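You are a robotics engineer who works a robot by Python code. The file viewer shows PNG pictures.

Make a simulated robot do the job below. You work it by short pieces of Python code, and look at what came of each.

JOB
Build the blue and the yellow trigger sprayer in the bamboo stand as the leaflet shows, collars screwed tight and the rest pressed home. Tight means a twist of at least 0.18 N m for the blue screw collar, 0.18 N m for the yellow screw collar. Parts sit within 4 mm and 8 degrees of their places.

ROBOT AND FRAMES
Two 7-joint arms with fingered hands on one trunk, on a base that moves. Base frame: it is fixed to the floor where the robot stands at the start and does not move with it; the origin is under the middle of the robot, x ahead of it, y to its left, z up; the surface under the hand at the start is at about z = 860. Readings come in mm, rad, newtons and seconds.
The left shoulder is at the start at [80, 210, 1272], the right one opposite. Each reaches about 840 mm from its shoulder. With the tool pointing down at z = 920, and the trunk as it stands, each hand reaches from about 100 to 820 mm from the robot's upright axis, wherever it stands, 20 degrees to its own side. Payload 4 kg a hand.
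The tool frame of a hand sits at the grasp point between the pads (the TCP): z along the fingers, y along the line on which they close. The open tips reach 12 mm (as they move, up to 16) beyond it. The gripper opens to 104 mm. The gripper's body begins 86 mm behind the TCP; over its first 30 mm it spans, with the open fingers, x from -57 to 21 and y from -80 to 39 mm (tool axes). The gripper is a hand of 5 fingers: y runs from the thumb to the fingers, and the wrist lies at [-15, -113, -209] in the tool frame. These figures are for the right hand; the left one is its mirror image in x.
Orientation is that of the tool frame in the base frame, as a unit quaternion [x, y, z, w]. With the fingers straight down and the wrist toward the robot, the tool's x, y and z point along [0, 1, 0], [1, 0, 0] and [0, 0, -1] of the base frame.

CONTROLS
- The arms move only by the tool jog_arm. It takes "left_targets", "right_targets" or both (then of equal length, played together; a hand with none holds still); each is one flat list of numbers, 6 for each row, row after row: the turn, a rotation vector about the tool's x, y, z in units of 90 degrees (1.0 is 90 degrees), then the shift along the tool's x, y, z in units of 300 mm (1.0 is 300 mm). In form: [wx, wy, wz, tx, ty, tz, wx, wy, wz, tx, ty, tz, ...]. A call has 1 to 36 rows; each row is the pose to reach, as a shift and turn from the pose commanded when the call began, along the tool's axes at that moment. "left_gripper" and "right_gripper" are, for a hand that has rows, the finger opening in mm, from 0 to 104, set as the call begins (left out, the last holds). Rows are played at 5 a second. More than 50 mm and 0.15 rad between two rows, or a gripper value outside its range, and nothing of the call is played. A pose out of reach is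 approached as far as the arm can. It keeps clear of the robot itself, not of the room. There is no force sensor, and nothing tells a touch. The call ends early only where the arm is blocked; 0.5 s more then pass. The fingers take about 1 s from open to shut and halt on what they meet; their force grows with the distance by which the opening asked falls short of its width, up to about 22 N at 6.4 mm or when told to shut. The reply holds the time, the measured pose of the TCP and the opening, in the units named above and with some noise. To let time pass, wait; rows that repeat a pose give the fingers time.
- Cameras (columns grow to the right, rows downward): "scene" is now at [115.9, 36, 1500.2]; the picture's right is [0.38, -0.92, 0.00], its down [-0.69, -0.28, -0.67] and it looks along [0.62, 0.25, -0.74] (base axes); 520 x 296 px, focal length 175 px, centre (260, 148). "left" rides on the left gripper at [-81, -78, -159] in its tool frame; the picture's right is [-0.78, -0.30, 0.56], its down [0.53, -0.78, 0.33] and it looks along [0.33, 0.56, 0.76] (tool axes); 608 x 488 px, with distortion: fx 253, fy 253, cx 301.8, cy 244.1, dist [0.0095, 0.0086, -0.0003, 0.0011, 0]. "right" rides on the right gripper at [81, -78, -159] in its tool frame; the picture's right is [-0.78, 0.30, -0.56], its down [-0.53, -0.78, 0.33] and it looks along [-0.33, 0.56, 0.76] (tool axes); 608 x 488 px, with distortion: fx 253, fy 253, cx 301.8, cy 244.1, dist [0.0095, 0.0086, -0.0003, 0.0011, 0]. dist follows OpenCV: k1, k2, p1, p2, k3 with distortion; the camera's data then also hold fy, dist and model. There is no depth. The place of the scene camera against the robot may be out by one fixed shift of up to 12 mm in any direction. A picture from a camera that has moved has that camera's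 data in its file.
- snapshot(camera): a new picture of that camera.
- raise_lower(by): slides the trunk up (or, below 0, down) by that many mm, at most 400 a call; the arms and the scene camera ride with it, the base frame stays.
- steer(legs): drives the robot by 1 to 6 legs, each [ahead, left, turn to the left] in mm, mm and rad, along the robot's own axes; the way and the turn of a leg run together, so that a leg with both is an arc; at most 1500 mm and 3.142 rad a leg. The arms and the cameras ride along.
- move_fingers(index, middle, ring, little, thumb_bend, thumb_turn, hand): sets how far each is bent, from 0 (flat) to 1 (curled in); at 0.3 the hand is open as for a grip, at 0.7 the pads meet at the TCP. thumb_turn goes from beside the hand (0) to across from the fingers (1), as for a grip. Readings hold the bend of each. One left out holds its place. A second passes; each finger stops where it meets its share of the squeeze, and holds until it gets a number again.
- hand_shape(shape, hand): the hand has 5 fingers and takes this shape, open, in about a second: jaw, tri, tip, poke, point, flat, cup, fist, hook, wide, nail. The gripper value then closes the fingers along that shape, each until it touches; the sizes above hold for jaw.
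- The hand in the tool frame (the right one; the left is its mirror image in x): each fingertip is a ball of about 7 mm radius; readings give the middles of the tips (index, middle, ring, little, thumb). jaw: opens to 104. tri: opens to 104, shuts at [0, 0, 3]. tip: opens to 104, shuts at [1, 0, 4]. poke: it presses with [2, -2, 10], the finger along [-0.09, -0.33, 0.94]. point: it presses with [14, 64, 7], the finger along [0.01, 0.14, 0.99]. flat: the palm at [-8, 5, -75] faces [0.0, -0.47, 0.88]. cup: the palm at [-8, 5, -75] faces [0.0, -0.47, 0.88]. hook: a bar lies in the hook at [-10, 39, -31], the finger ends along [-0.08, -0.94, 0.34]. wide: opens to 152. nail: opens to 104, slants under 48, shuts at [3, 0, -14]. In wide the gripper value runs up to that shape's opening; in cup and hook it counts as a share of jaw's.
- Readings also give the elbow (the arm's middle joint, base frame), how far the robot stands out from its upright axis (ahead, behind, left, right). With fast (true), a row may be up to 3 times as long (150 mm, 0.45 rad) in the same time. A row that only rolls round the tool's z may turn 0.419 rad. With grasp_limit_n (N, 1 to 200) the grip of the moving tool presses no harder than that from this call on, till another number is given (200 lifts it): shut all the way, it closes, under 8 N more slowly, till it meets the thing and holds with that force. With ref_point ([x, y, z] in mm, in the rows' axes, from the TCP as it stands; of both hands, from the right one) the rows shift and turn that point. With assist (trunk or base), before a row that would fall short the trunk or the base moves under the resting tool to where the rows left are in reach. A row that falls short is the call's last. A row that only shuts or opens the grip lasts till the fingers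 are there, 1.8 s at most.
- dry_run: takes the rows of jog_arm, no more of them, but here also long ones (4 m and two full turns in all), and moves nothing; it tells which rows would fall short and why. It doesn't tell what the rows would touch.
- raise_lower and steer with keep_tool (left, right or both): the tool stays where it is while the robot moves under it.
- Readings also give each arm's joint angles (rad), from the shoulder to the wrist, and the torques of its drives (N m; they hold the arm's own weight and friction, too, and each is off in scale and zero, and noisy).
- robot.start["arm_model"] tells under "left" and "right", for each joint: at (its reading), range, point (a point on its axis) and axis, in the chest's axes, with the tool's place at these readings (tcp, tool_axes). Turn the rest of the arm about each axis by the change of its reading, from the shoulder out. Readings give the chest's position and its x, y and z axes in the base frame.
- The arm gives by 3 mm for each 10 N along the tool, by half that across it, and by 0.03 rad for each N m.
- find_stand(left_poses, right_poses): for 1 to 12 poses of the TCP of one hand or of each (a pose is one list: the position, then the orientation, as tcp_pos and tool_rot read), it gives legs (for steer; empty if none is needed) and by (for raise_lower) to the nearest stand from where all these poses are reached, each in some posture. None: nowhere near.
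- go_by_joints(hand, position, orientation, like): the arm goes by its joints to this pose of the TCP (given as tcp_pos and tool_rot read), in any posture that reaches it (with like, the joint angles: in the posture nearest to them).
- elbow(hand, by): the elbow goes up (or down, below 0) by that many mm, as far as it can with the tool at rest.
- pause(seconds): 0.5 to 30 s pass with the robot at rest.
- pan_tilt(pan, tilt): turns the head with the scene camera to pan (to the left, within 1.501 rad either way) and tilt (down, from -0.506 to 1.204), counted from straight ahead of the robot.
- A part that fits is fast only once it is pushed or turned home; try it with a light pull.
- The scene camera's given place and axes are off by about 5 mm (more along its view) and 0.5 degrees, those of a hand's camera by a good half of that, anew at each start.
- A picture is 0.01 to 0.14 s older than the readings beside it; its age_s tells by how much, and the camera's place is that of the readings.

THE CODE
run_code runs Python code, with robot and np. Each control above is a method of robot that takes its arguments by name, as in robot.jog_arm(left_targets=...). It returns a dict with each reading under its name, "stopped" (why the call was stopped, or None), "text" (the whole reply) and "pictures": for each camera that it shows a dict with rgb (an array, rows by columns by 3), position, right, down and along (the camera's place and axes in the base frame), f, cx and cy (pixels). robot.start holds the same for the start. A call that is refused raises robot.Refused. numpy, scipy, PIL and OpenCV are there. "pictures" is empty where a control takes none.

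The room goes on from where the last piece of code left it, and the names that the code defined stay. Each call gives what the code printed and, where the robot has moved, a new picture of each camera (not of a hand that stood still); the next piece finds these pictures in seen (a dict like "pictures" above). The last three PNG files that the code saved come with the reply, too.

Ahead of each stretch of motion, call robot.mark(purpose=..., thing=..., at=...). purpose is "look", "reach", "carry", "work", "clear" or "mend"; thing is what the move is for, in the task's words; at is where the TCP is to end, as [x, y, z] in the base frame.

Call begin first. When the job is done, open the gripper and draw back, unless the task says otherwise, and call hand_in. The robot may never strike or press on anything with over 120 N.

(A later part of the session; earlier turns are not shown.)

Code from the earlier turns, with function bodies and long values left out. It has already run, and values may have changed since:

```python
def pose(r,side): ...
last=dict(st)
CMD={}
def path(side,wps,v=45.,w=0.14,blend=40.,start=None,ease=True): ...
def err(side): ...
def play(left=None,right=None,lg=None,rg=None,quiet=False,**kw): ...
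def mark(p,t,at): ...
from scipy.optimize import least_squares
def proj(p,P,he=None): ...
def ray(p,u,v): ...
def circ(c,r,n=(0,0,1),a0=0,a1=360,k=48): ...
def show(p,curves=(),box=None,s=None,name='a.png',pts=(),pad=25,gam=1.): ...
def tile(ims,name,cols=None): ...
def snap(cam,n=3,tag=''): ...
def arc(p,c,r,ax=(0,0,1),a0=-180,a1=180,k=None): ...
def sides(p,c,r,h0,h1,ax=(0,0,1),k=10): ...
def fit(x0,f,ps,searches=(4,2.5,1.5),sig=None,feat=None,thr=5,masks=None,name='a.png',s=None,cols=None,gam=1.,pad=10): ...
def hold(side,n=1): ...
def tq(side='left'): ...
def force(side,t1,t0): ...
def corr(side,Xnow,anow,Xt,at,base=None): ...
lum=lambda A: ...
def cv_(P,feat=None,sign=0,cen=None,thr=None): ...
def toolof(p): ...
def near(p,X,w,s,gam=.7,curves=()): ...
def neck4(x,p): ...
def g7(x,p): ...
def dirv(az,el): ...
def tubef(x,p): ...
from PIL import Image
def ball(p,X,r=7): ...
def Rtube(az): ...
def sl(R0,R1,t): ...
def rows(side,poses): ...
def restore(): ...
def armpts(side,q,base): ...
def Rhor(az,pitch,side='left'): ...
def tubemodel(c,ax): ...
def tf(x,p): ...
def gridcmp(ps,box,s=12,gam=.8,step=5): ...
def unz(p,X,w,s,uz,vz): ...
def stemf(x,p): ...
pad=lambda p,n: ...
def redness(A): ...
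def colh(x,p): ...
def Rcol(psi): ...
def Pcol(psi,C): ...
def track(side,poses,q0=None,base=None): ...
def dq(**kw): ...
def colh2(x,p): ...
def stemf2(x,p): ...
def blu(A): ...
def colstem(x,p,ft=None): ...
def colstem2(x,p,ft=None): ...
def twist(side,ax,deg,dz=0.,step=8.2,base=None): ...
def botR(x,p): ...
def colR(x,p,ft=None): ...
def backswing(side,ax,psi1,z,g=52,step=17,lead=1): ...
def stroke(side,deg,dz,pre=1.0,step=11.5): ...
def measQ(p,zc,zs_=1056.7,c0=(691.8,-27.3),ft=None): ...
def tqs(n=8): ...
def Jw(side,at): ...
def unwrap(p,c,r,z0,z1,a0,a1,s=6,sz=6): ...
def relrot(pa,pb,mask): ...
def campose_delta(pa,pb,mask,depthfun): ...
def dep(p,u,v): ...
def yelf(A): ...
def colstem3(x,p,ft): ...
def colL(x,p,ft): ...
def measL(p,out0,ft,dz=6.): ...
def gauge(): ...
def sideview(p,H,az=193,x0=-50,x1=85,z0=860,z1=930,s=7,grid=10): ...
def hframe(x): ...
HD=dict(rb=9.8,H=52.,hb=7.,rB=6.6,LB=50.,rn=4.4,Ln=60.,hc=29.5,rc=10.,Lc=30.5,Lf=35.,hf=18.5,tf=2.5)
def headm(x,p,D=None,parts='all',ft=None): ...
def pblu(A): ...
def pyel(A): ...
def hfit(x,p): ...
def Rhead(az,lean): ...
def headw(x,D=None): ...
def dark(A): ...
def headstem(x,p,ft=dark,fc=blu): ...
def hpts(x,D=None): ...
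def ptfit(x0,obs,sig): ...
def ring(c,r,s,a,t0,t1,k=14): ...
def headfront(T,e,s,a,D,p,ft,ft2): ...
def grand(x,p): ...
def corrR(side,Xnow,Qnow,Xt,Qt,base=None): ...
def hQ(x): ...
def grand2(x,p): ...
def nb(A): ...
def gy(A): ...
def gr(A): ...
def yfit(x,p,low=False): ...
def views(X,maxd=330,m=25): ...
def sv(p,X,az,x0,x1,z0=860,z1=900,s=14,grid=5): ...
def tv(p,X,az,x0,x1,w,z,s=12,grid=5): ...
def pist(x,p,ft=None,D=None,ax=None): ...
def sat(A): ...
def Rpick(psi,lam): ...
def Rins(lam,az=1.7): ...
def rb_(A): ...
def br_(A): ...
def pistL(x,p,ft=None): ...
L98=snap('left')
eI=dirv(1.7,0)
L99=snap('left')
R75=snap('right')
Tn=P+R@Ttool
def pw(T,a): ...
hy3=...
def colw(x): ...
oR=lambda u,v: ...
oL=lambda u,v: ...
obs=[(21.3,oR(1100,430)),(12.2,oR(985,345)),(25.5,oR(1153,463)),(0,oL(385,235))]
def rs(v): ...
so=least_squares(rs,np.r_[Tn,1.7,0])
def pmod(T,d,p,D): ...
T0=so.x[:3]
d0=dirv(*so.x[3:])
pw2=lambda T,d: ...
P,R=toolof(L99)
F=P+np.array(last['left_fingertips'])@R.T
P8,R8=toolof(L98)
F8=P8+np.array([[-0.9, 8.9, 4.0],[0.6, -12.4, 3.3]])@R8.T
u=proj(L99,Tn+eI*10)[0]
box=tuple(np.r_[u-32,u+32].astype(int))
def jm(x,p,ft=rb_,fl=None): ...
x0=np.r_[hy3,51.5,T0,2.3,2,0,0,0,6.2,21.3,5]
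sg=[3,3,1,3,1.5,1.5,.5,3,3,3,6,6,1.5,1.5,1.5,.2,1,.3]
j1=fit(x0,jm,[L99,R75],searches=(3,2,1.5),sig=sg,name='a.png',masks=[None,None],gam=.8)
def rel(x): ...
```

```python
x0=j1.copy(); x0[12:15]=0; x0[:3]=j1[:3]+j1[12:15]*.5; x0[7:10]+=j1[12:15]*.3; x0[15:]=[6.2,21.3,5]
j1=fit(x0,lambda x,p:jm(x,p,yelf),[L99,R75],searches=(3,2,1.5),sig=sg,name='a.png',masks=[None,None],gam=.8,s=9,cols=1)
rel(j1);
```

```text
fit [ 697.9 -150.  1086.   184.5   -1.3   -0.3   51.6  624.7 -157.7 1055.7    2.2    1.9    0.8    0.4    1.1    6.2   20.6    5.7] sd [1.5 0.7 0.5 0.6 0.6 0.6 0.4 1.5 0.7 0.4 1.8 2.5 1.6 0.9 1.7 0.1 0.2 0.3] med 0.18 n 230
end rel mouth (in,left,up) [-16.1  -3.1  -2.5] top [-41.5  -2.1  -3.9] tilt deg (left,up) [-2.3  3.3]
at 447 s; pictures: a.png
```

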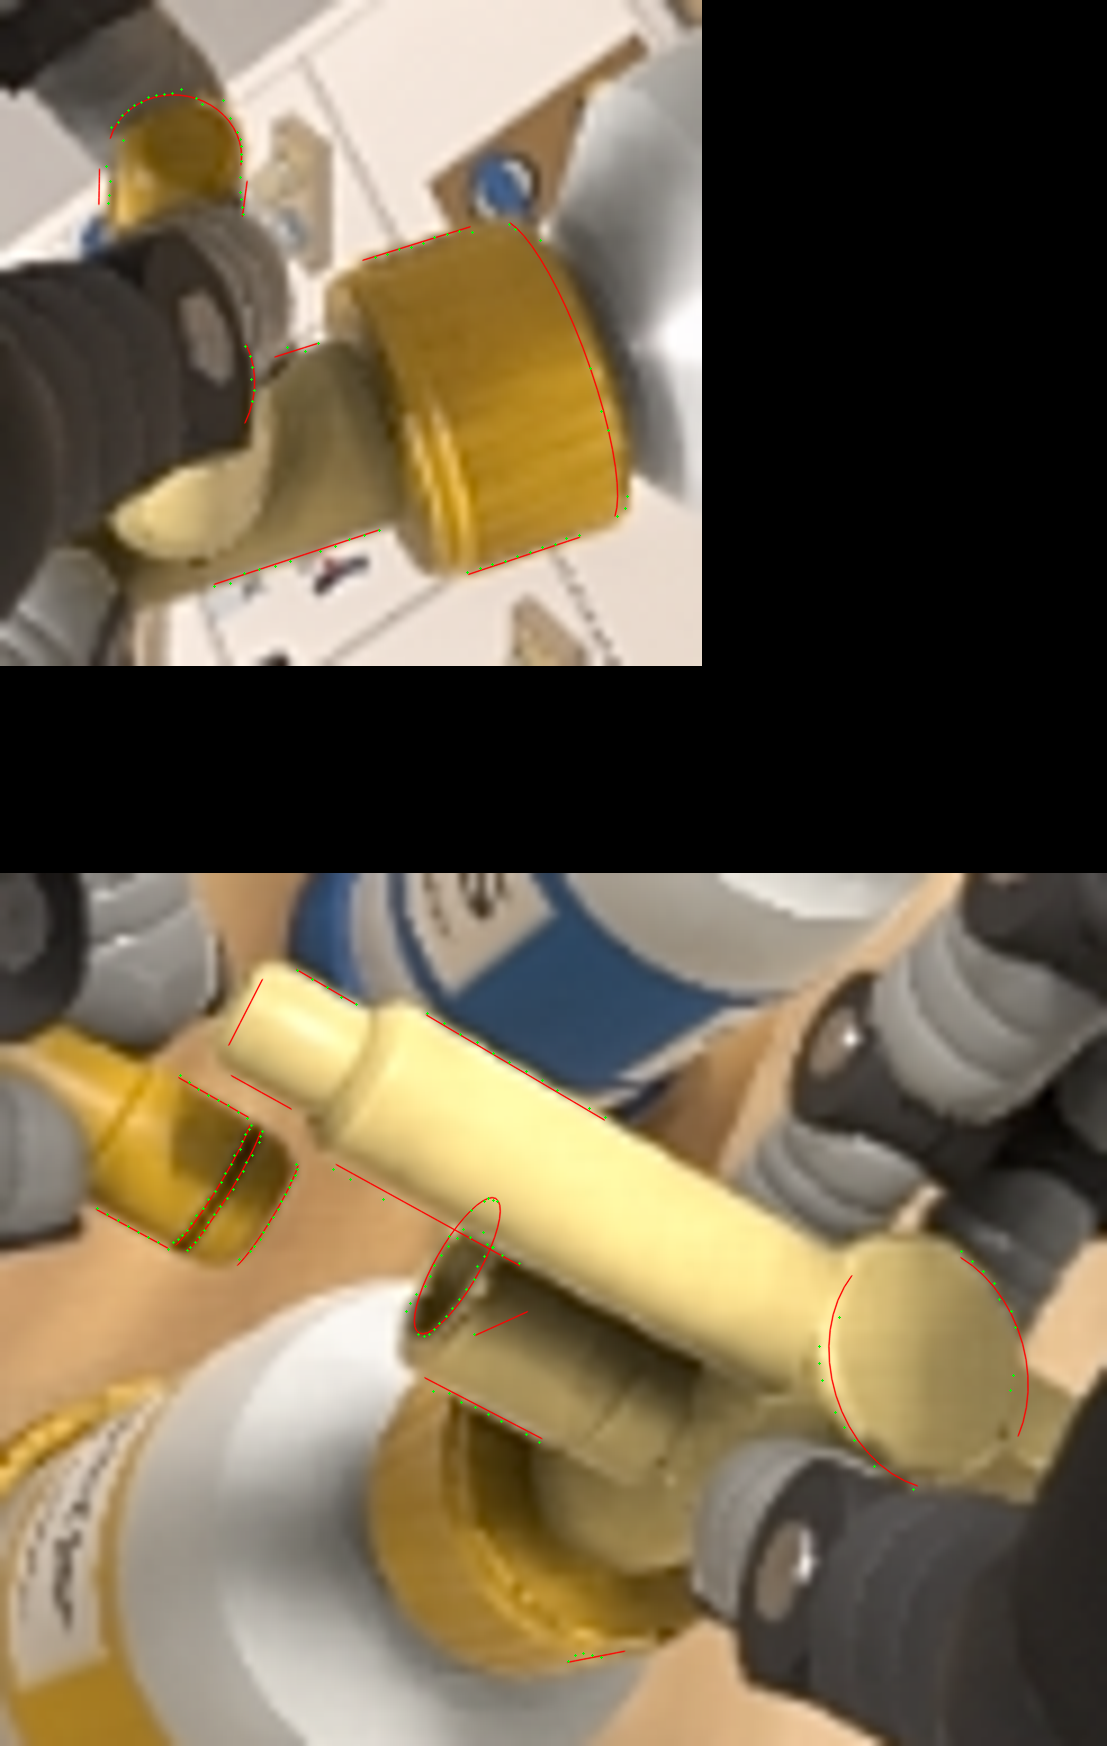

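```python
def jm(x,p,ft=yelf,fc=rb_):
    o_=np.array(x[12:15]) if p['cam']=='right' else np.zeros(3); D=HD
    xh=np.r_[x[:3]+o_,x[3:6]]; T,e,s,a=hframe(xh); C=T-a*D['hc']; Ct=T-a*x[6]; Mo=C+e*D['Lc']
    S=np.array(x[7:10])+o_; d=dirv(x[10],x[11]); m=S+d*16; r2=x[15]
    if p['cam']=='right':
        o=headm(xh,p)[:-1]
        o+=[cv_(circ(Mo,6.5,e,k=40),lum,1,Mo)]
        sd=sides(p,C,D['rc'],17,29,e,k=10); k=0 if (sd[0][0]-C)@a<(sd[1][0]-C)@a else 1
        o+=[cv_(sd[k],lum,0)]
        o+=[cv_(q,ft,-1,m) for q in sides(p,S,r2,13.5,20,d,k=8)]
        o+=[cv_(arc(p,S+d*25.2,r2-.8,d,a0=-60,a1=60),ft,-1,m),cv_(arc(p,S+d*(x[16]+.5),r2,d,a0=-65,a1=65),lum,1,m),cv_(arc(p,S+d*(x[16]-.5),r2,d,a0=-65,a1=65),lum,-1,m)]
    else:
        o=[cv_(arc(p,S+d*1.0,x[17],d,a0=100,a1=275),fc,-1,m)]
        o+=[cv_(q,fc,-1,m) for q in sides(p,S,x[18],4,11,d,k=6)]
        o+=[cv_(q,fc,-1,Ct-a*10) for q in sides(p,Ct,17.5,-18,-5,a,k=10)]+[cv_(arc(p,Ct-a*21.3,17.3,a,a0=-70,a1=70),fc,-1,Ct-a*10)]
        sd=sides(p,T,D['rb'],-49,-30,a,k=12); k=0 if (sd[0][0]-T)@s<0 else 1
        o+=[cv_(sd[k],lum,1,T-a*40)]
    return o
x0=np.r_[697.8,-149,1084.5,184.3,0,0,51.5,624.5,-157,1055,1.5,2,0,0,0,6.2,21,5.1,5.5]
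sg=[3,3,1,3,1.,1.,.5,3,3,3,6,6,1.5,1.5,1.5,.2,1,.3,.3]
j1=fit(x0,jm,[L99,R75],searches=(3,2,1.5),sig=sg,name='a.png',masks=[None,None],gam=.8)
rel(j1);
```

```text
fit [ 697.4 -149.5 1084.5  183.3    0.6    0.7   51.5  624.6 -157.1 1055.1    0.6    2.5    0.7   -0.2    2.6    6.1   20.7    5.2    5.6] sd [1.5 0.6 0.6 0.6 0.8 0.6 0.5 1.5 0.6 0.5 1.7 2.9 1.5 0.6 1.3 0.1 0.2 0.4 0.4] med 0.11 n 204
end rel mouth (in,left,up) [-16.6  -4.2   0.3] top [-42.1  -3.   -0.6] tilt deg (left,up) [-2.7  1.9]
at 447 s; pictures: a.png
```

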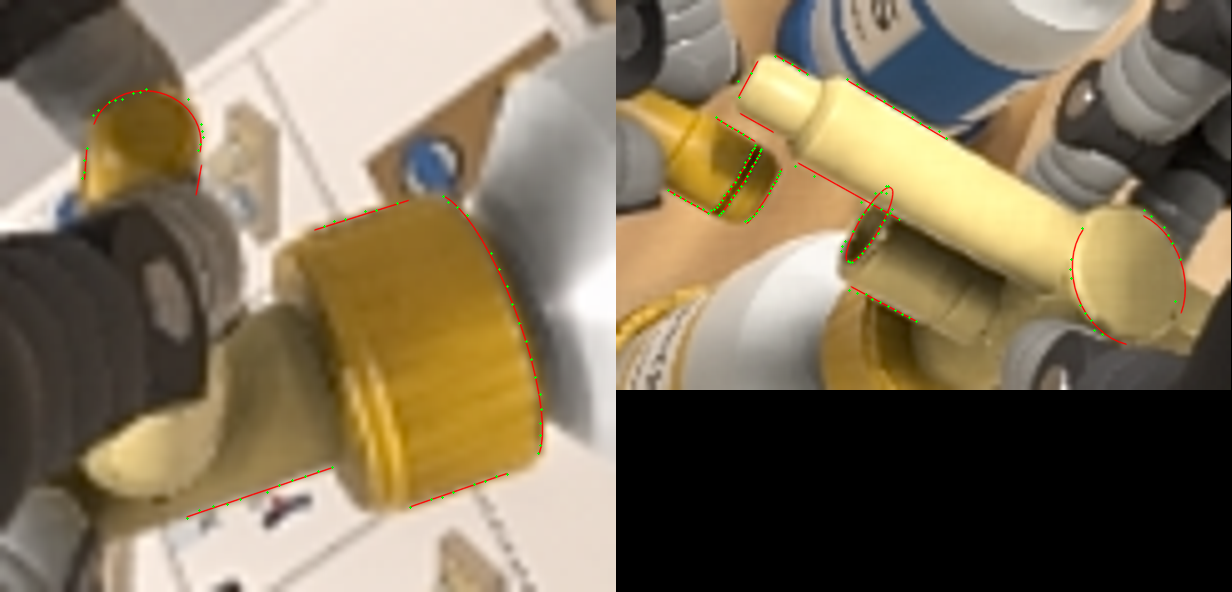

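```python
Mo,ein,E,d=rel(j1)
P1,R1=corr('left',E,d,Mo-ein*3.5+[0,0,.3],(ein+d*.25)/np.linalg.norm(ein+d*.25))
print(P1-CMD['left'][0])
r=play(left=path('left',[(P1,R1)],v=7,ease=False))
print(last['left_fingertips'])
L100=snap('left'); R76=snap('right')
x0=j1.copy(); x0[12:15]=j1[12:15]*.7; x0[7:10]=Mo-ein*29; x0[10:12]=[2.8,0.4]
j2=fit(x0,jm,[L100,R76],searches=(3,2,1.5),sig=sg,name='a.png',masks=[None,None],gam=.8)
rel(j2);
tile([near(L100,Mo-ein*12,36,10),near(R76,Mo-ein*8,36,10)],'b.png')
```

```text
end rel mouth (in,left,up) [-16.6  -4.2   0.3] top [-42.1  -3.   -0.6] tilt deg (left,up) [-2.7  1.9]
[12.9  4.1  0.8]
left at [ 641.1 -151.5 1058.8] err [ 1.9 -0.6 -0.5] [-0.1  0.1 -0.1] open 7.3
[[-1.4, 7.3, 4.3], [8.6, -2.3, -58.9], [24.7, -5.1, -65.7], [37.2, -5.0, -70.4], [0.2, -9.7, 2.0]]
fit [ 697.5 -148.6 1084.6  183.8    0.6    1.    51.5  637.2 -152.2 1054.5    2.2   -0.4    0.7   -1.     3.1    5.5   20.8    5.2    6.1] sd [1.2 0.5 0.6 0.6 0.7 0.6 0.4 1.1 0.6 0.5 2.7 4.1 1.1 0.7 1.3 0.2 0.3 0.3 0.6] med 0.14 n 191
end rel mouth (in,left,up) [-3.9  0.2 -1.8] top [-29.4   1.   -1.4] tilt deg (left,up) [-1.6 -1.1]
at 448 s; pictures: scene, left, a.png, b.png
```

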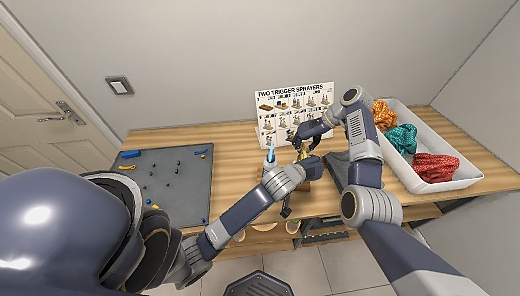

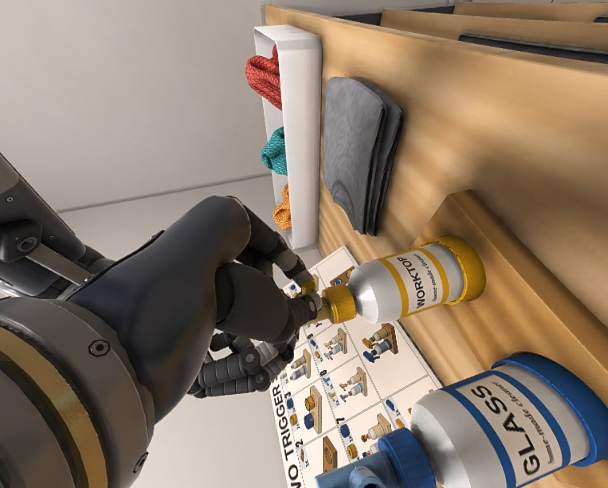

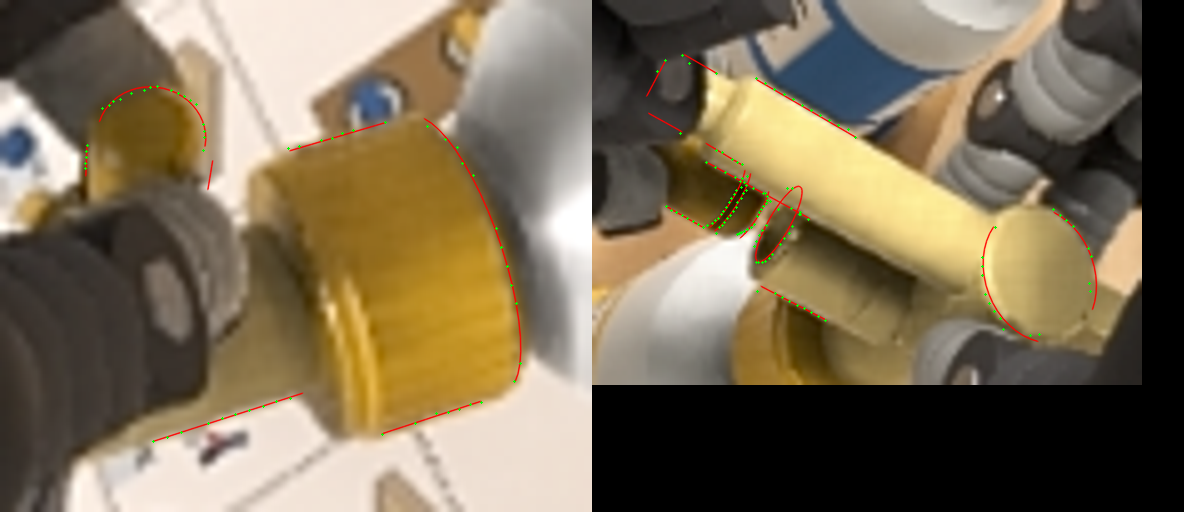

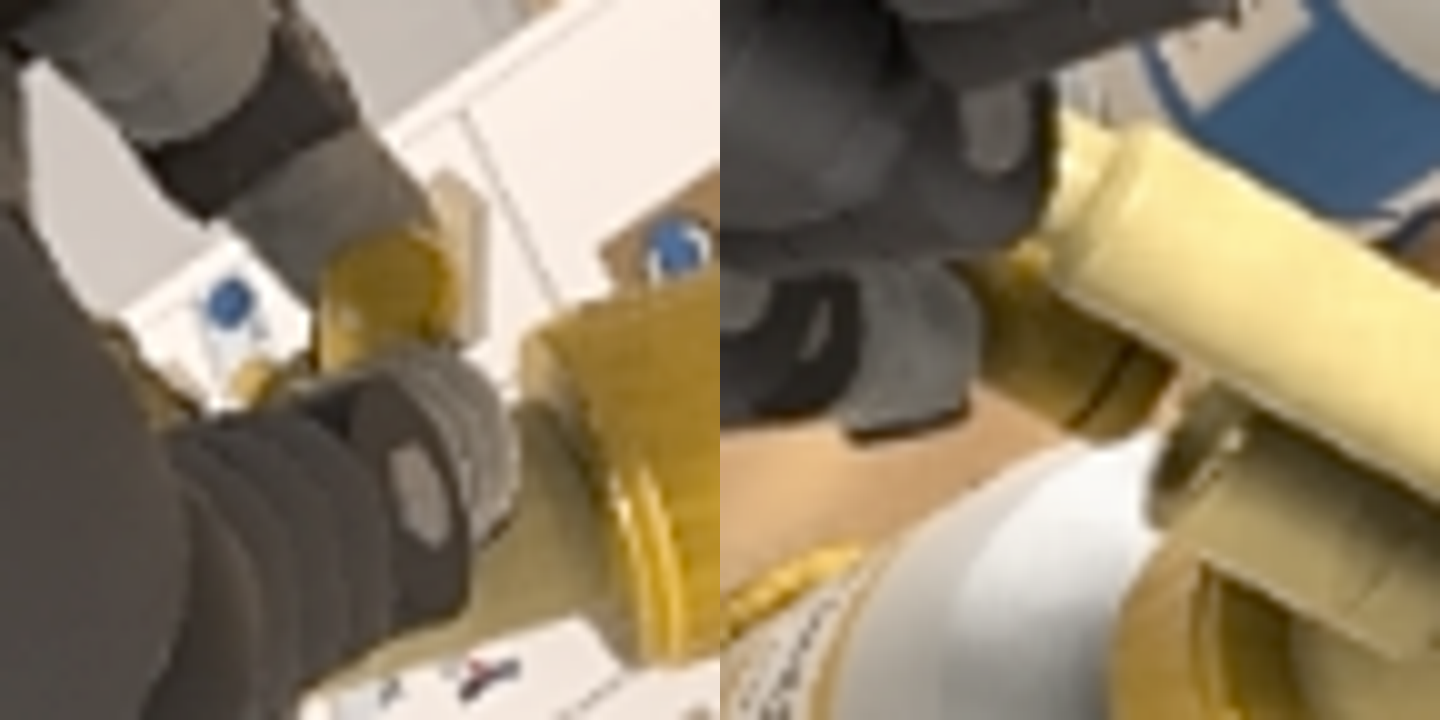

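```python
def tipsB(p,side='left',F=None):
    P,R=toolof(p); return P+np.array(F if F is not None else last[side+'_fingertips'])@R.T
ims=[]
for pl_,pr_,j in ((L99,R75,j1),(L100,R76,j2)):
    F=tipsB(pl_)+j[12:15]
    ims.append(show(pr_,[ball(pr_,f) for f in F],box=(120,150,290,310),s=6,name=None,gam=.55))
tile(ims,'a.png')
print(tipsB(L100), hpts(j2[:6]))
Image.fromarray((255*(L100['rgb'][180:420,170:380]/255.)**.55).astype(np.uint8)).resize((1050,1200),Image.BICUBIC).save('b.png')
```

```text
[[ 644.1 -158.4 1055.3]
 [ 598.9 -151.7 1101. ]
 [ 602.8 -148.7 1118. ]
 [ 606.5 -148.5 1130.8]
 [ 642.1 -141.5 1057.9]] {'top': array([ 697.5, -148.6, 1084.6]), 'bot': array([ 698. , -149.5, 1033.5]), 'mouth': array([ 666.5, -151.2, 1056.2]), 'nose': array([ 636.7, -152.8, 1077.9])}
at 448 s; pictures: b.png
```

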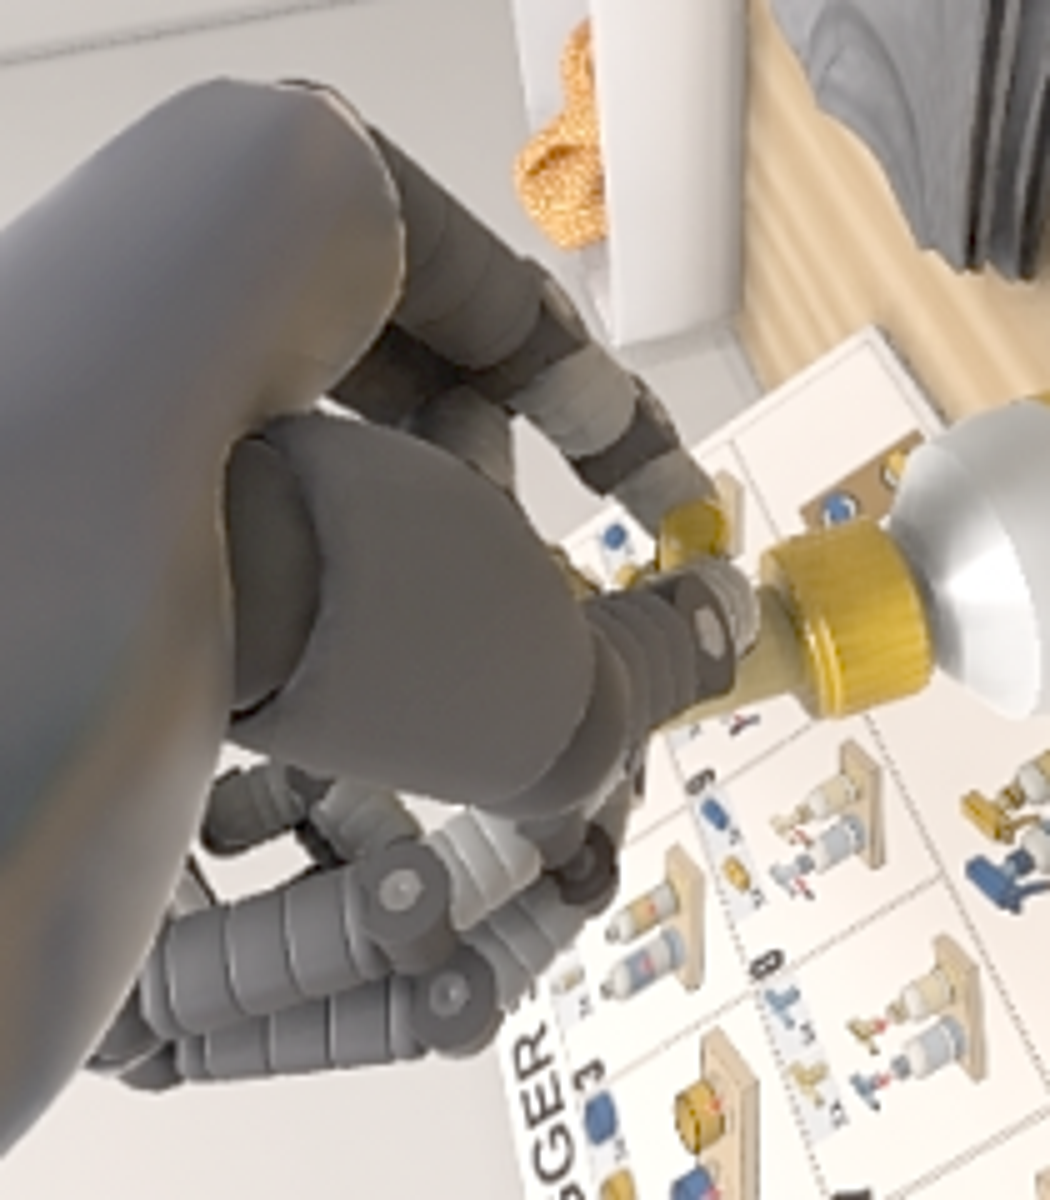

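View /workdir/runs/start0/a.png

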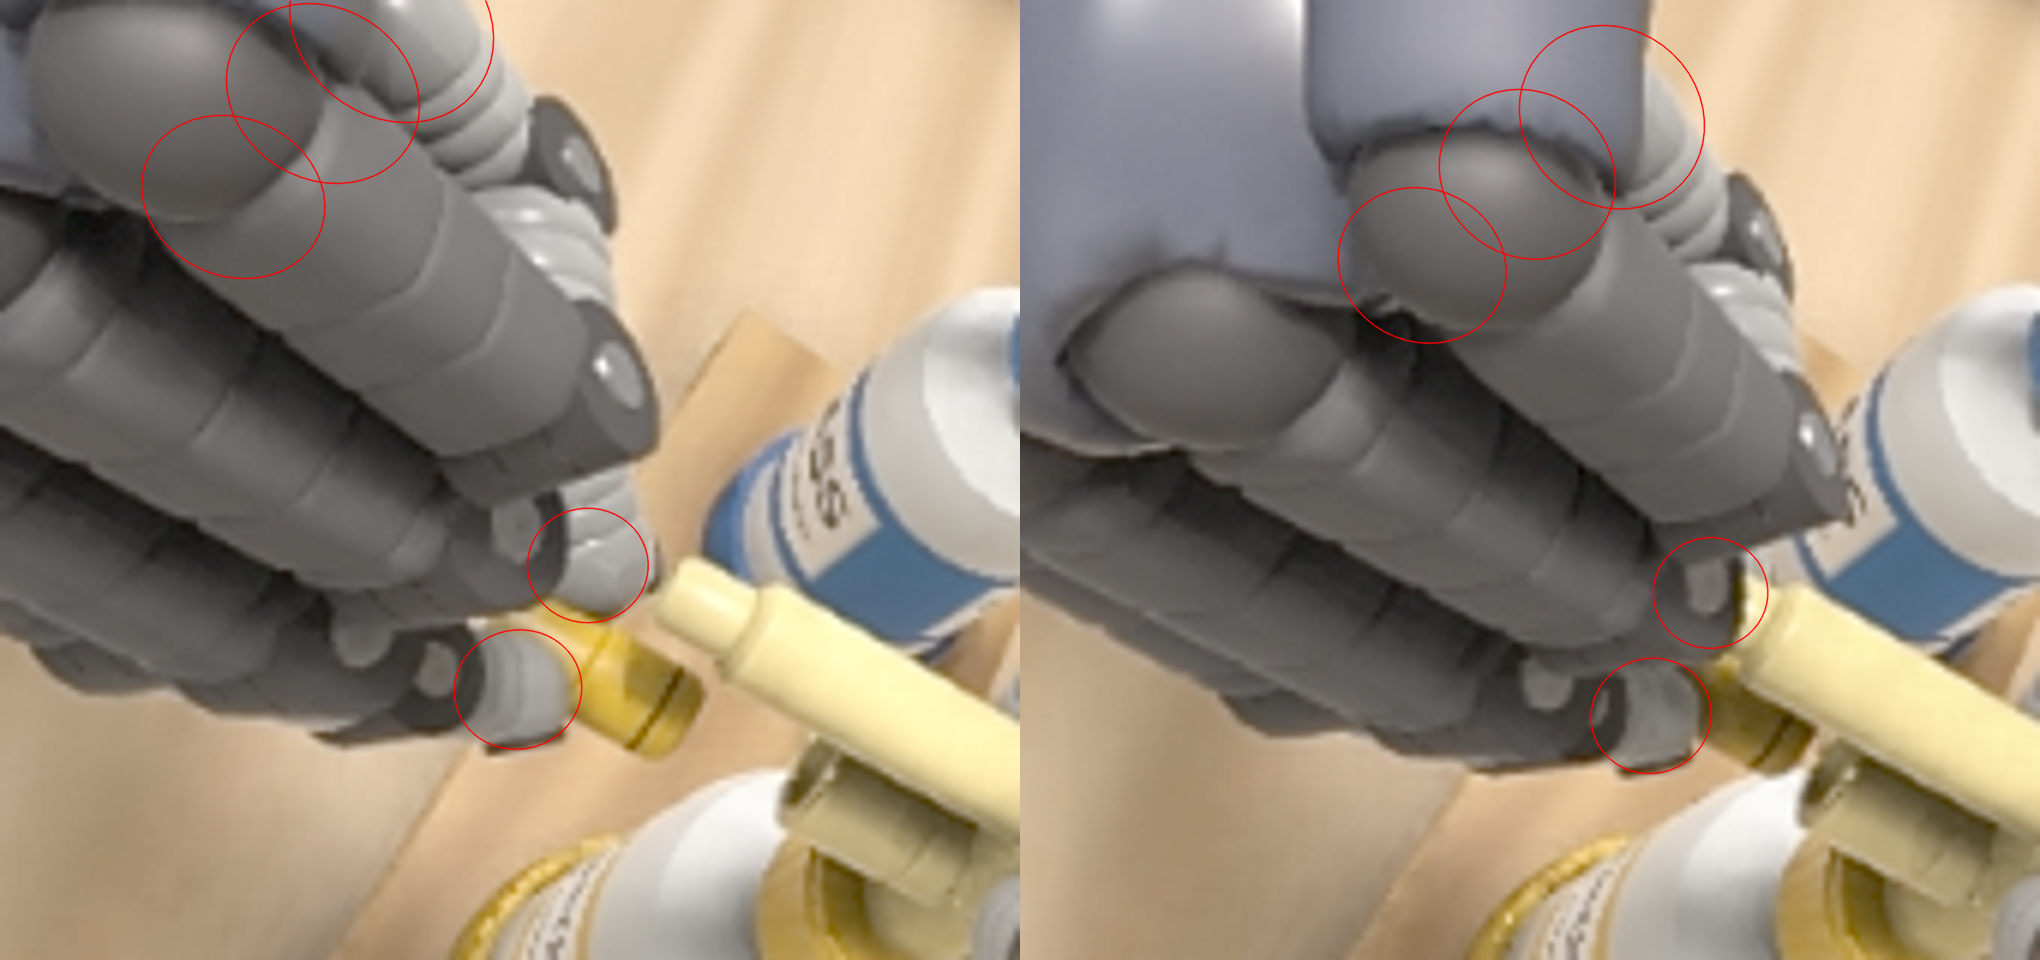

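```python
P,R=toolof(L100); Pr=P+j2[12:15]
def bp(u,v,xt):
    o,d=ray(R76,120+(u-1020+.5)/6-.5,150+(v+.5)/6-.5); t=(xt-(o-Pr)@R[:,0])/(d@R[:,0]); return (o+t*d-Pr)@R
T,e,s,a=hframe(j2[:6]); N=hpts(j2[:6])['nose']
for nm,(u,v),xt in (('middle',(1550,685),18),('ring',(1705,585),34.5),('little',(1812,445),50)):
    q=bp(u,v,xt); q0=q-[8.5,0,0]; W=P+R@q0
    print(nm,np.round(q0,1),'rel nose (in,left,up)',np.round((W-N)@np.c_[-e,-s,a],1))
```

```text
middle [  9.5  23.8 -29.7] rel nose (in,left,up) [-13.6 -22.7   6.1]
ring [ 26.   14.8 -34.6] rel nose (in,left,up) [ -7.5 -14.   22.4]
little [ 41.5   8.9 -47. ] rel nose (in,left,up) [-8.  -8.3 42.3]
at 448 s; pictures: none, as the robot has not moved
```

```python
Mo,ein,E,d=rel(j2)
P0,R0=CMD['left']; t0=tq('left'); tr0=tq('right')
mark('work','yellow piston',P0+ein*14.5)
Pa=P0+[0,0,1.4]
r=play(left=[(Pa+ein*k,R0) for k in (1,3,5,7.5,10,12.5,14.5)])
print(last['left_fingertips'],'F',force('left',tq('left'),t0),force('right',tq('right'),tr0))
L101=snap('left'); R77=snap('right')
tile([near(L101,Mo-ein*8,36,10),near(R77,Mo-ein*8,36,10,gam=.55)],'b.png')
```

```text
end rel mouth (in,left,up) [-3.9  0.2 -1.8] top [-29.4   1.   -1.4] tilt deg (left,up) [-1.6 -1.1]
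left at [ 654.5 -150.4 1060.9] err [ 0.9 -0.4  0.1] [-0.   0.1 -0.2] open 7.2
[[-1.4, 7.3, 4.3], [8.6, -2.3, -58.9], [24.7, -5.1, -65.7], [37.2, -5.0, -70.4], [0.2, -9.7, 2.0]] F [ 4.1 -3.5 -0.5] [ 0.4 -0.   0.2]
at 450 s; pictures: scene, left, b.png
```

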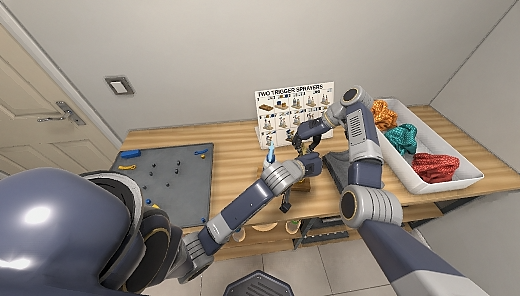

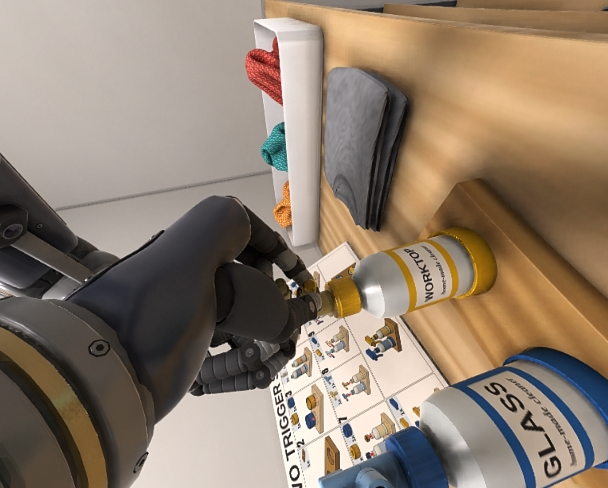

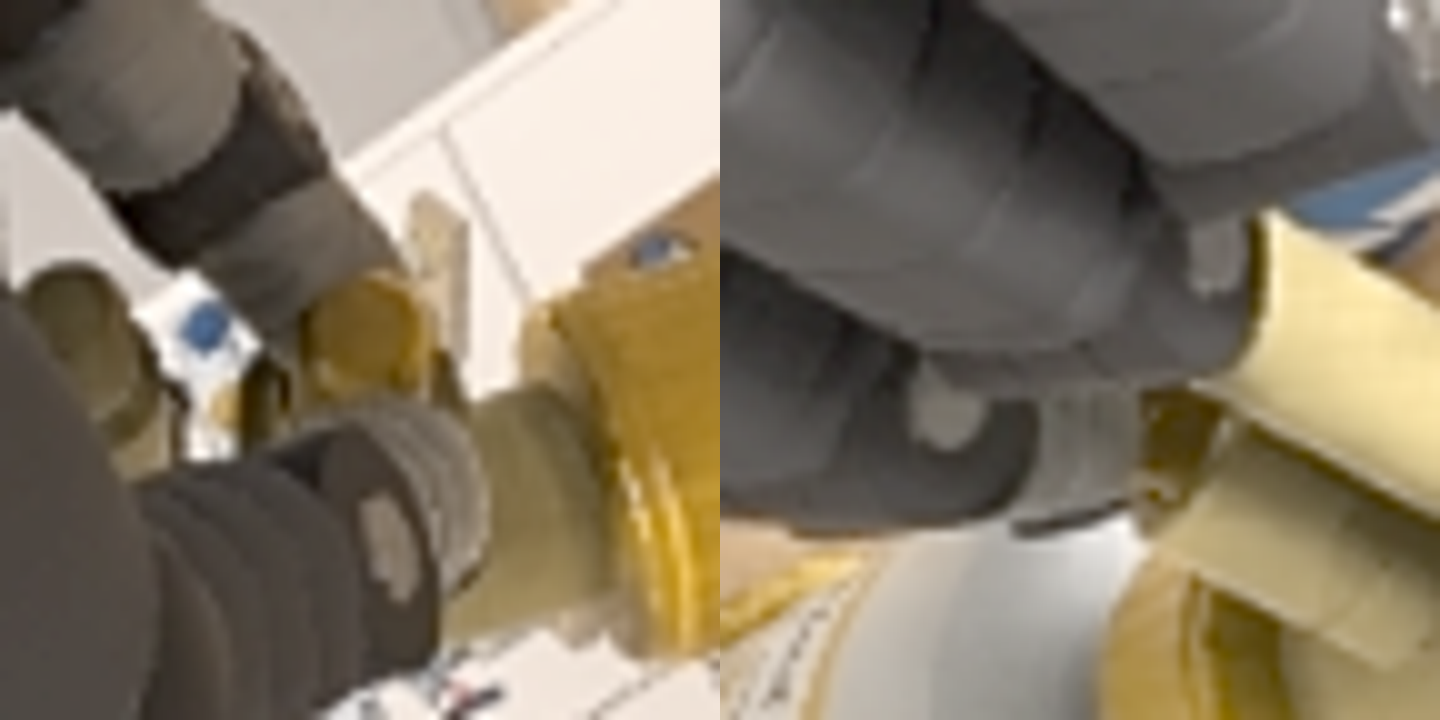

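```python
P0,R0=CMD['left']
r=play(left=[(P0+ein*1.5,R0)],quiet=True)
Pq=P0+ein*1.5
r=play(left=[(Pq,R0)]+[(Pq-ein*k-[0,0,z],R0) for k,z in ((3,0),(8,.3),(13,.8),(15.5,1.2))],lg=19)
R78=snap('right'); L102=snap('left')
print(last['left_fingertips'])
tile([near(L102,Mo-ein*8,36,10),near(R78,Mo-ein*8,36,10,gam=.55)],'b.png')
```

```text
left at [ 638.8 -152.  1059.9] err [-0.9 -1.1  0.4] [-0.2  0.1 -0.1] open 20.2
[[-0.8, 16.0, 3.6], [9.0, -4.5, -46.7], [25.4, -7.3, -54.8], [36.1, -9.3, -62.1], [-0.2, -17.1, 3.4]]
at 452 s; pictures: scene, left, b.png
```

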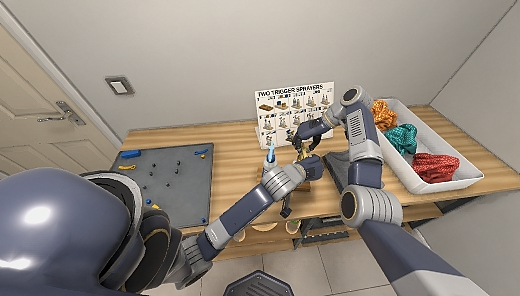

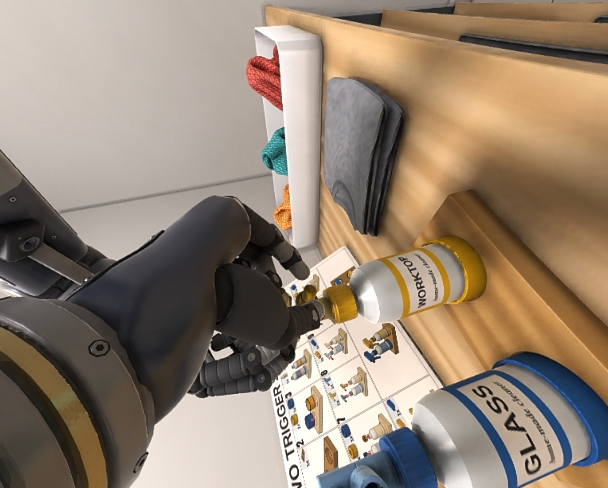

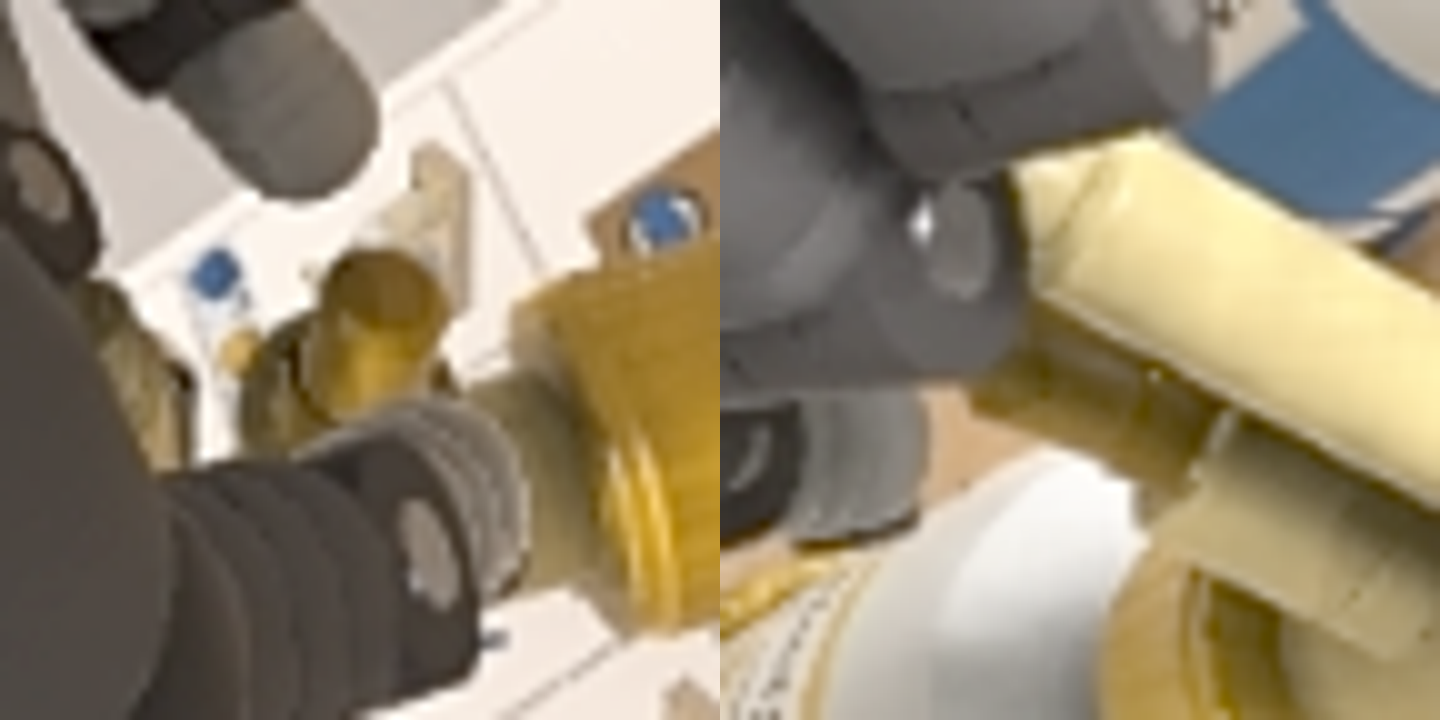

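```python
def jm2(x,p):
    o_=np.array(x[12:15]) if p['cam']=='right' else np.zeros(3); D=HD
    xh=np.r_[x[:3]+o_,x[3:6]]; T,e,s,a=hframe(xh); C=T-a*D['hc']; Ct=T-a*x[6]; Mo=C+e*D['Lc']
    S=np.array(x[7:10])+o_; d=dirv(x[10],x[11]); m=S+d*10
    if p['cam']=='right':
        o=headm(xh,p)[:-1]
        sd=sides(p,C,D['rc'],17,29,e,k=10); k=0 if (sd[0][0]-C)@a<(sd[1][0]-C)@a else 1
        o+=[cv_(sd[k],lum,0)]
        sd=sides(p,S,5.3,1.5,10,d,k=8); k=0 if (sd[0][0]-S)@a<(sd[1][0]-S)@a else 1
        o+=[cv_(sd[k],yelf,-1,m),cv_(arc(p,S+d*12.2,5.9,d,a0=-60,a1=60),lum,0)]
    else:
        o=[cv_(arc(p,S+d*.7,4.9,d,a0=90,a1=275),lum,1,m)]
        o+=[cv_(q,rb_,-1,Ct-a*10) for q in sides(p,Ct,17.5,-18,-5,a,k=10)]+[cv_(arc(p,Ct-a*21.3,17.3,a,a0=-70,a1=70),rb_,-1,Ct-a*10)]
    return o
x0=j2.copy(); x0[7:10]=Mo-ein*17.5-[0,0,1.5]; x0[10:12]=[3,5]
j3=fit(x0,jm2,[L102,R78],searches=(3,2,1.5),sig=[1,1,.5,1,.5,.5,.2,3,3,3,5,5,1,1,1,.1,.1,.1,.1],name='a.png',masks=[None,None],gam=.6)
rel(j3); F=tipsB(L102); print((F[[0,4]]-Mo)@np.c_[ein,np.cross([0,0,1],ein),[0,0,1]])
```

```text
fit [ 696.4 -148.9 1085.3  184.7    0.5    1.    51.5  649.4 -154.2 1054.4    6.1   12.     0.7   -1.     3.2    5.5   20.8    5.2    6.1] sd [1.  0.5 0.4 0.5 0.5 0.4 0.2 1.  0.5 0.6 5.3 7.4 0.9 0.6 0.8 0.1 0.1 0.1 0.1] med 0.14 n 137
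end rel mouth (in,left,up) [ 8.7 -0.4  2.7] top [-16.3  -1.   -2.4] tilt deg (left,up) [ 1.2 11.5]
[[-24.  -14.7   2. ]
 [-23.7  18.4   2.5]]
at 452 s; pictures: a.png
```

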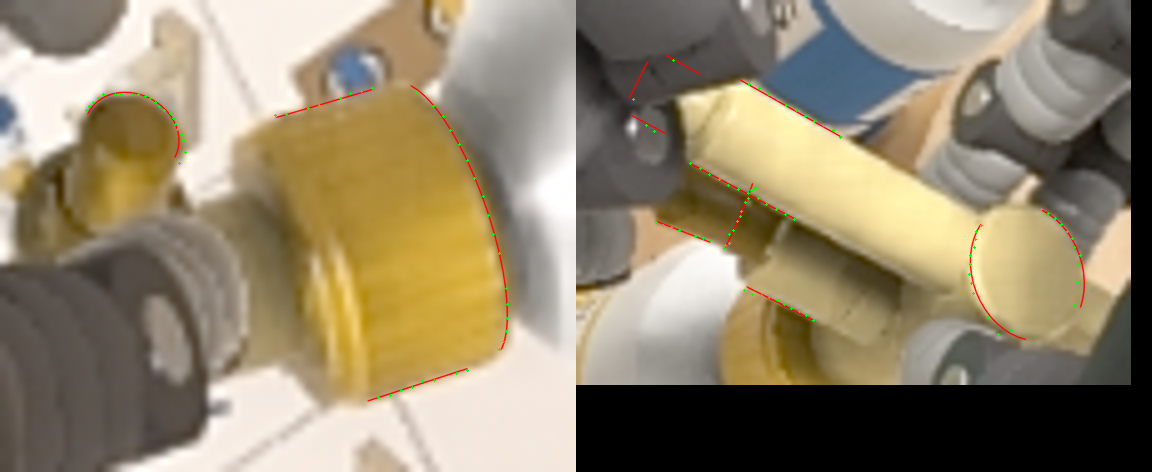

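```python
P0,R0=CMD['left']; lf=np.cross([0,0,1],ein)
Ps=P0-ein*1.5-lf*1.8-[0,0,2.2]
r=play(left=[(Ps,R0)],right=hold('right',1),lg=0,rg=0,grasp_limit_n=200)
print(last['left_fingertips'],last['right_fingertips'])
t0=tq('left'); tr0=tq('right'); Pr0=pose(last,'right')[0]
r=play(left=[(Ps+ein*k,R0) for k in (2,4,6,8,10)])
print(last['left_fingertips'],'F',force('left',tq('left'),t0),force('right',tq('right'),tr0),pose(last,'right')[0]-Pr0)
L103=snap('left'); R79=snap('right')
F=tipsB(L103); print((F[[0,4]]-Mo)@np.c_[ein,lf,[0,0,1]])
tile([near(L103,Mo-ein*8,36,10),near(R79,Mo-ein*8,36,10,gam=.55)],'b.png')
```

```text
left at [ 638.6 -153.3 1056.8] err [ 0.3 -0.5 -0.5] [-0.   0.1 -0.2] open 8.8
right at [ 696.1 -150.1 1077.4] err [ 0.9  0.3 -1.1] [-0.   0.2  0. ] open 12.0
[[-0.6, 11.2, 3.3], [9.0, -4.5, -46.7], [25.4, -7.3, -54.8], [36.1, -9.3, -62.1], [0.0, -10.5, 2.5]] [[8.9, 10.9, 3.7], [-8.2, 14.2, 3.1], [-25.0, -5.3, -64.2], [-36.4, -4.5, -71.0], [-0.4, -14.1, 2.6]]
left at [ 647.3 -154.2 1059. ] err [-1.  -2.1  1.6] [-0.1  0.1 -0.2] open 0.1
[[-2.3, 4.1, 4.0], [9.2, -4.5, -56.5], [25.1, -6.7, -63.5], [35.5, -6.3, -69.4], [2.8, -5.0, 3.5]] F [ 3.9  0.9 -0.4] [-2.  -0.4  0.8] [0.  0.6 0.8]
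[[-17.8  -4.9  -1.5]
 [-15.1   4.2   2.9]]
at 454 s; pictures: scene, left, b.png
```

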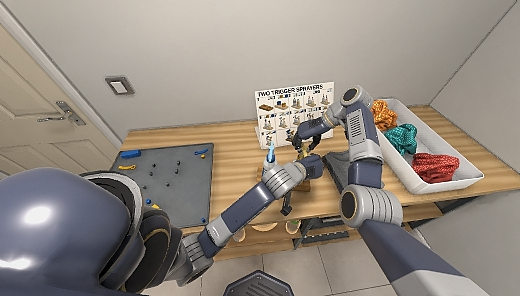

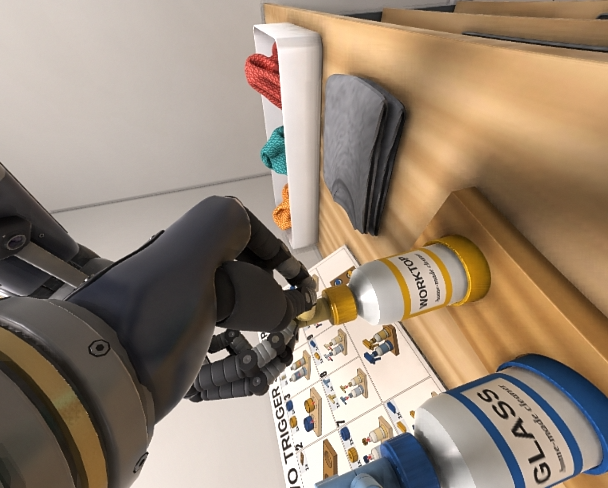

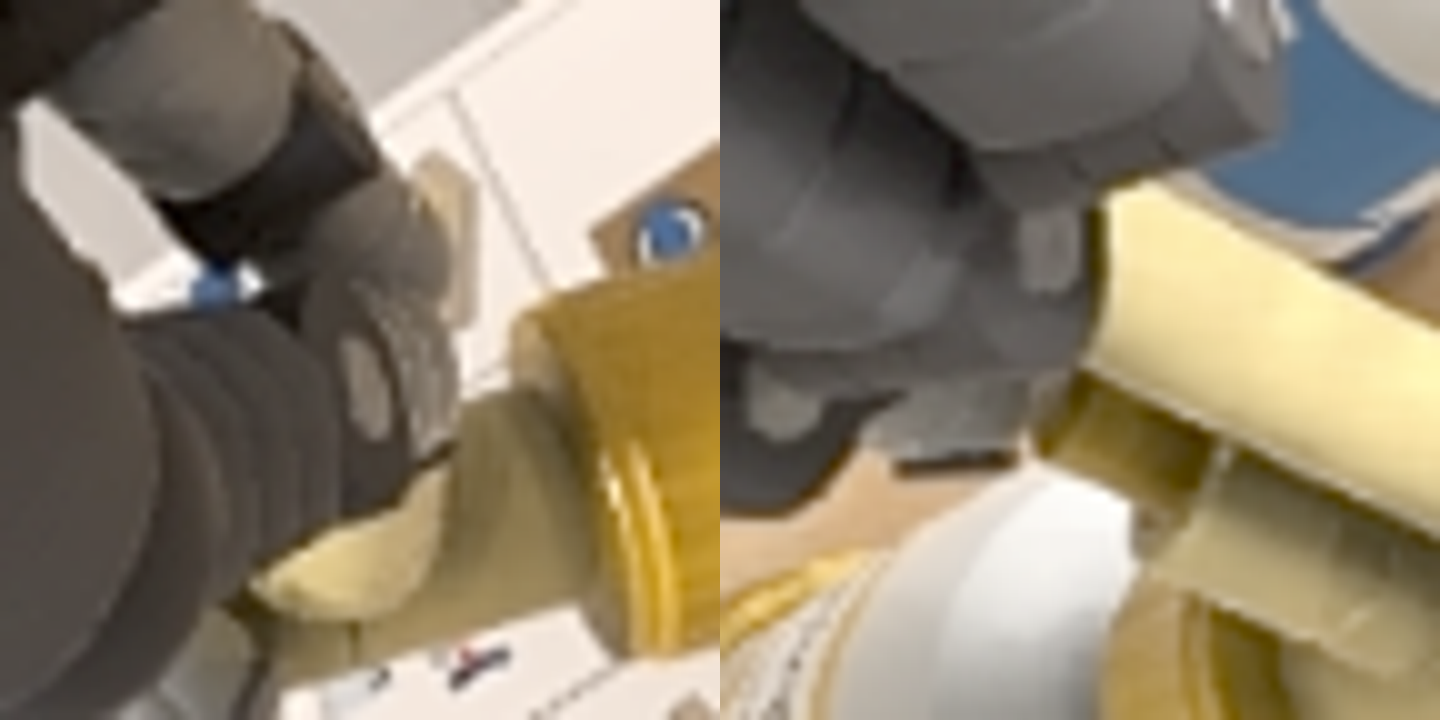

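```python
def pushto(side,P,R,dvec,ks,t0,lim,oth=None,tr0=None):
    for k in ks:
        r=play(**{side:[(P+dvec*k,R)]},quiet=True)
        F=force(side,tq(side),t0); Fo=force(oth,tq(oth),tr0) if oth else None
        print(k,'moved',np.round((pose(last,side)[0]-P)@dvec,1),'err',np.round(err(side)[0],1),'F',F,Fo,'oth',np.round(err(oth)[0],1) if oth else '',last[side+'_fingertips'][0],last[side+'_fingertips'][4])
        if F@dvec>lim: break
    return k
k=pushto('left',Ps-[0,0,.7],R0,ein,(13,15.5,18),t0,14,'right',tr0)
L104=snap('left'); R80=snap('right')
F=tipsB(L104); print((F[[0,4]]-Mo)@np.c_[ein,lf,[0,0,1]])
tile([near(R79,Mo-ein*8,36,10,gam=.55),near(R80,Mo-ein*8,36,10,gam=.55)],'b.png')
```

```text
13 moved 9.4 err [-3.6 -1.4 -0.1] F [ 9.3  0.3 -2.1] [-5.2  0.1  0.2] oth [ 2.2  0.5 -0.9] [-1.8, 1.5, 4.3] [3.4, -4.2, 1.5]
15.5 moved 12.2 err [-3.2 -2.  -1.5] F [12.2 -1.  -2.7] [-6.   0.5  0.5] oth [ 2.4  0.5 -1. ] [-1.9, 3.8, 4.5] [1.6, -4.7, 2.5]
18 moved 12.9 err [-4.9 -2.   1.1] F [14.7 -0.6 -3.2] [-7.2  1.1  0.3] oth [ 2.9 -0.9  0.1] [-1.9, 3.8, 4.5] [1.6, -4.7, 2.5]
[[-12.8  -4.9  -2.5]
 [-12.2   3.6   1.5]]
at 456 s; pictures: scene, left, b.png
```

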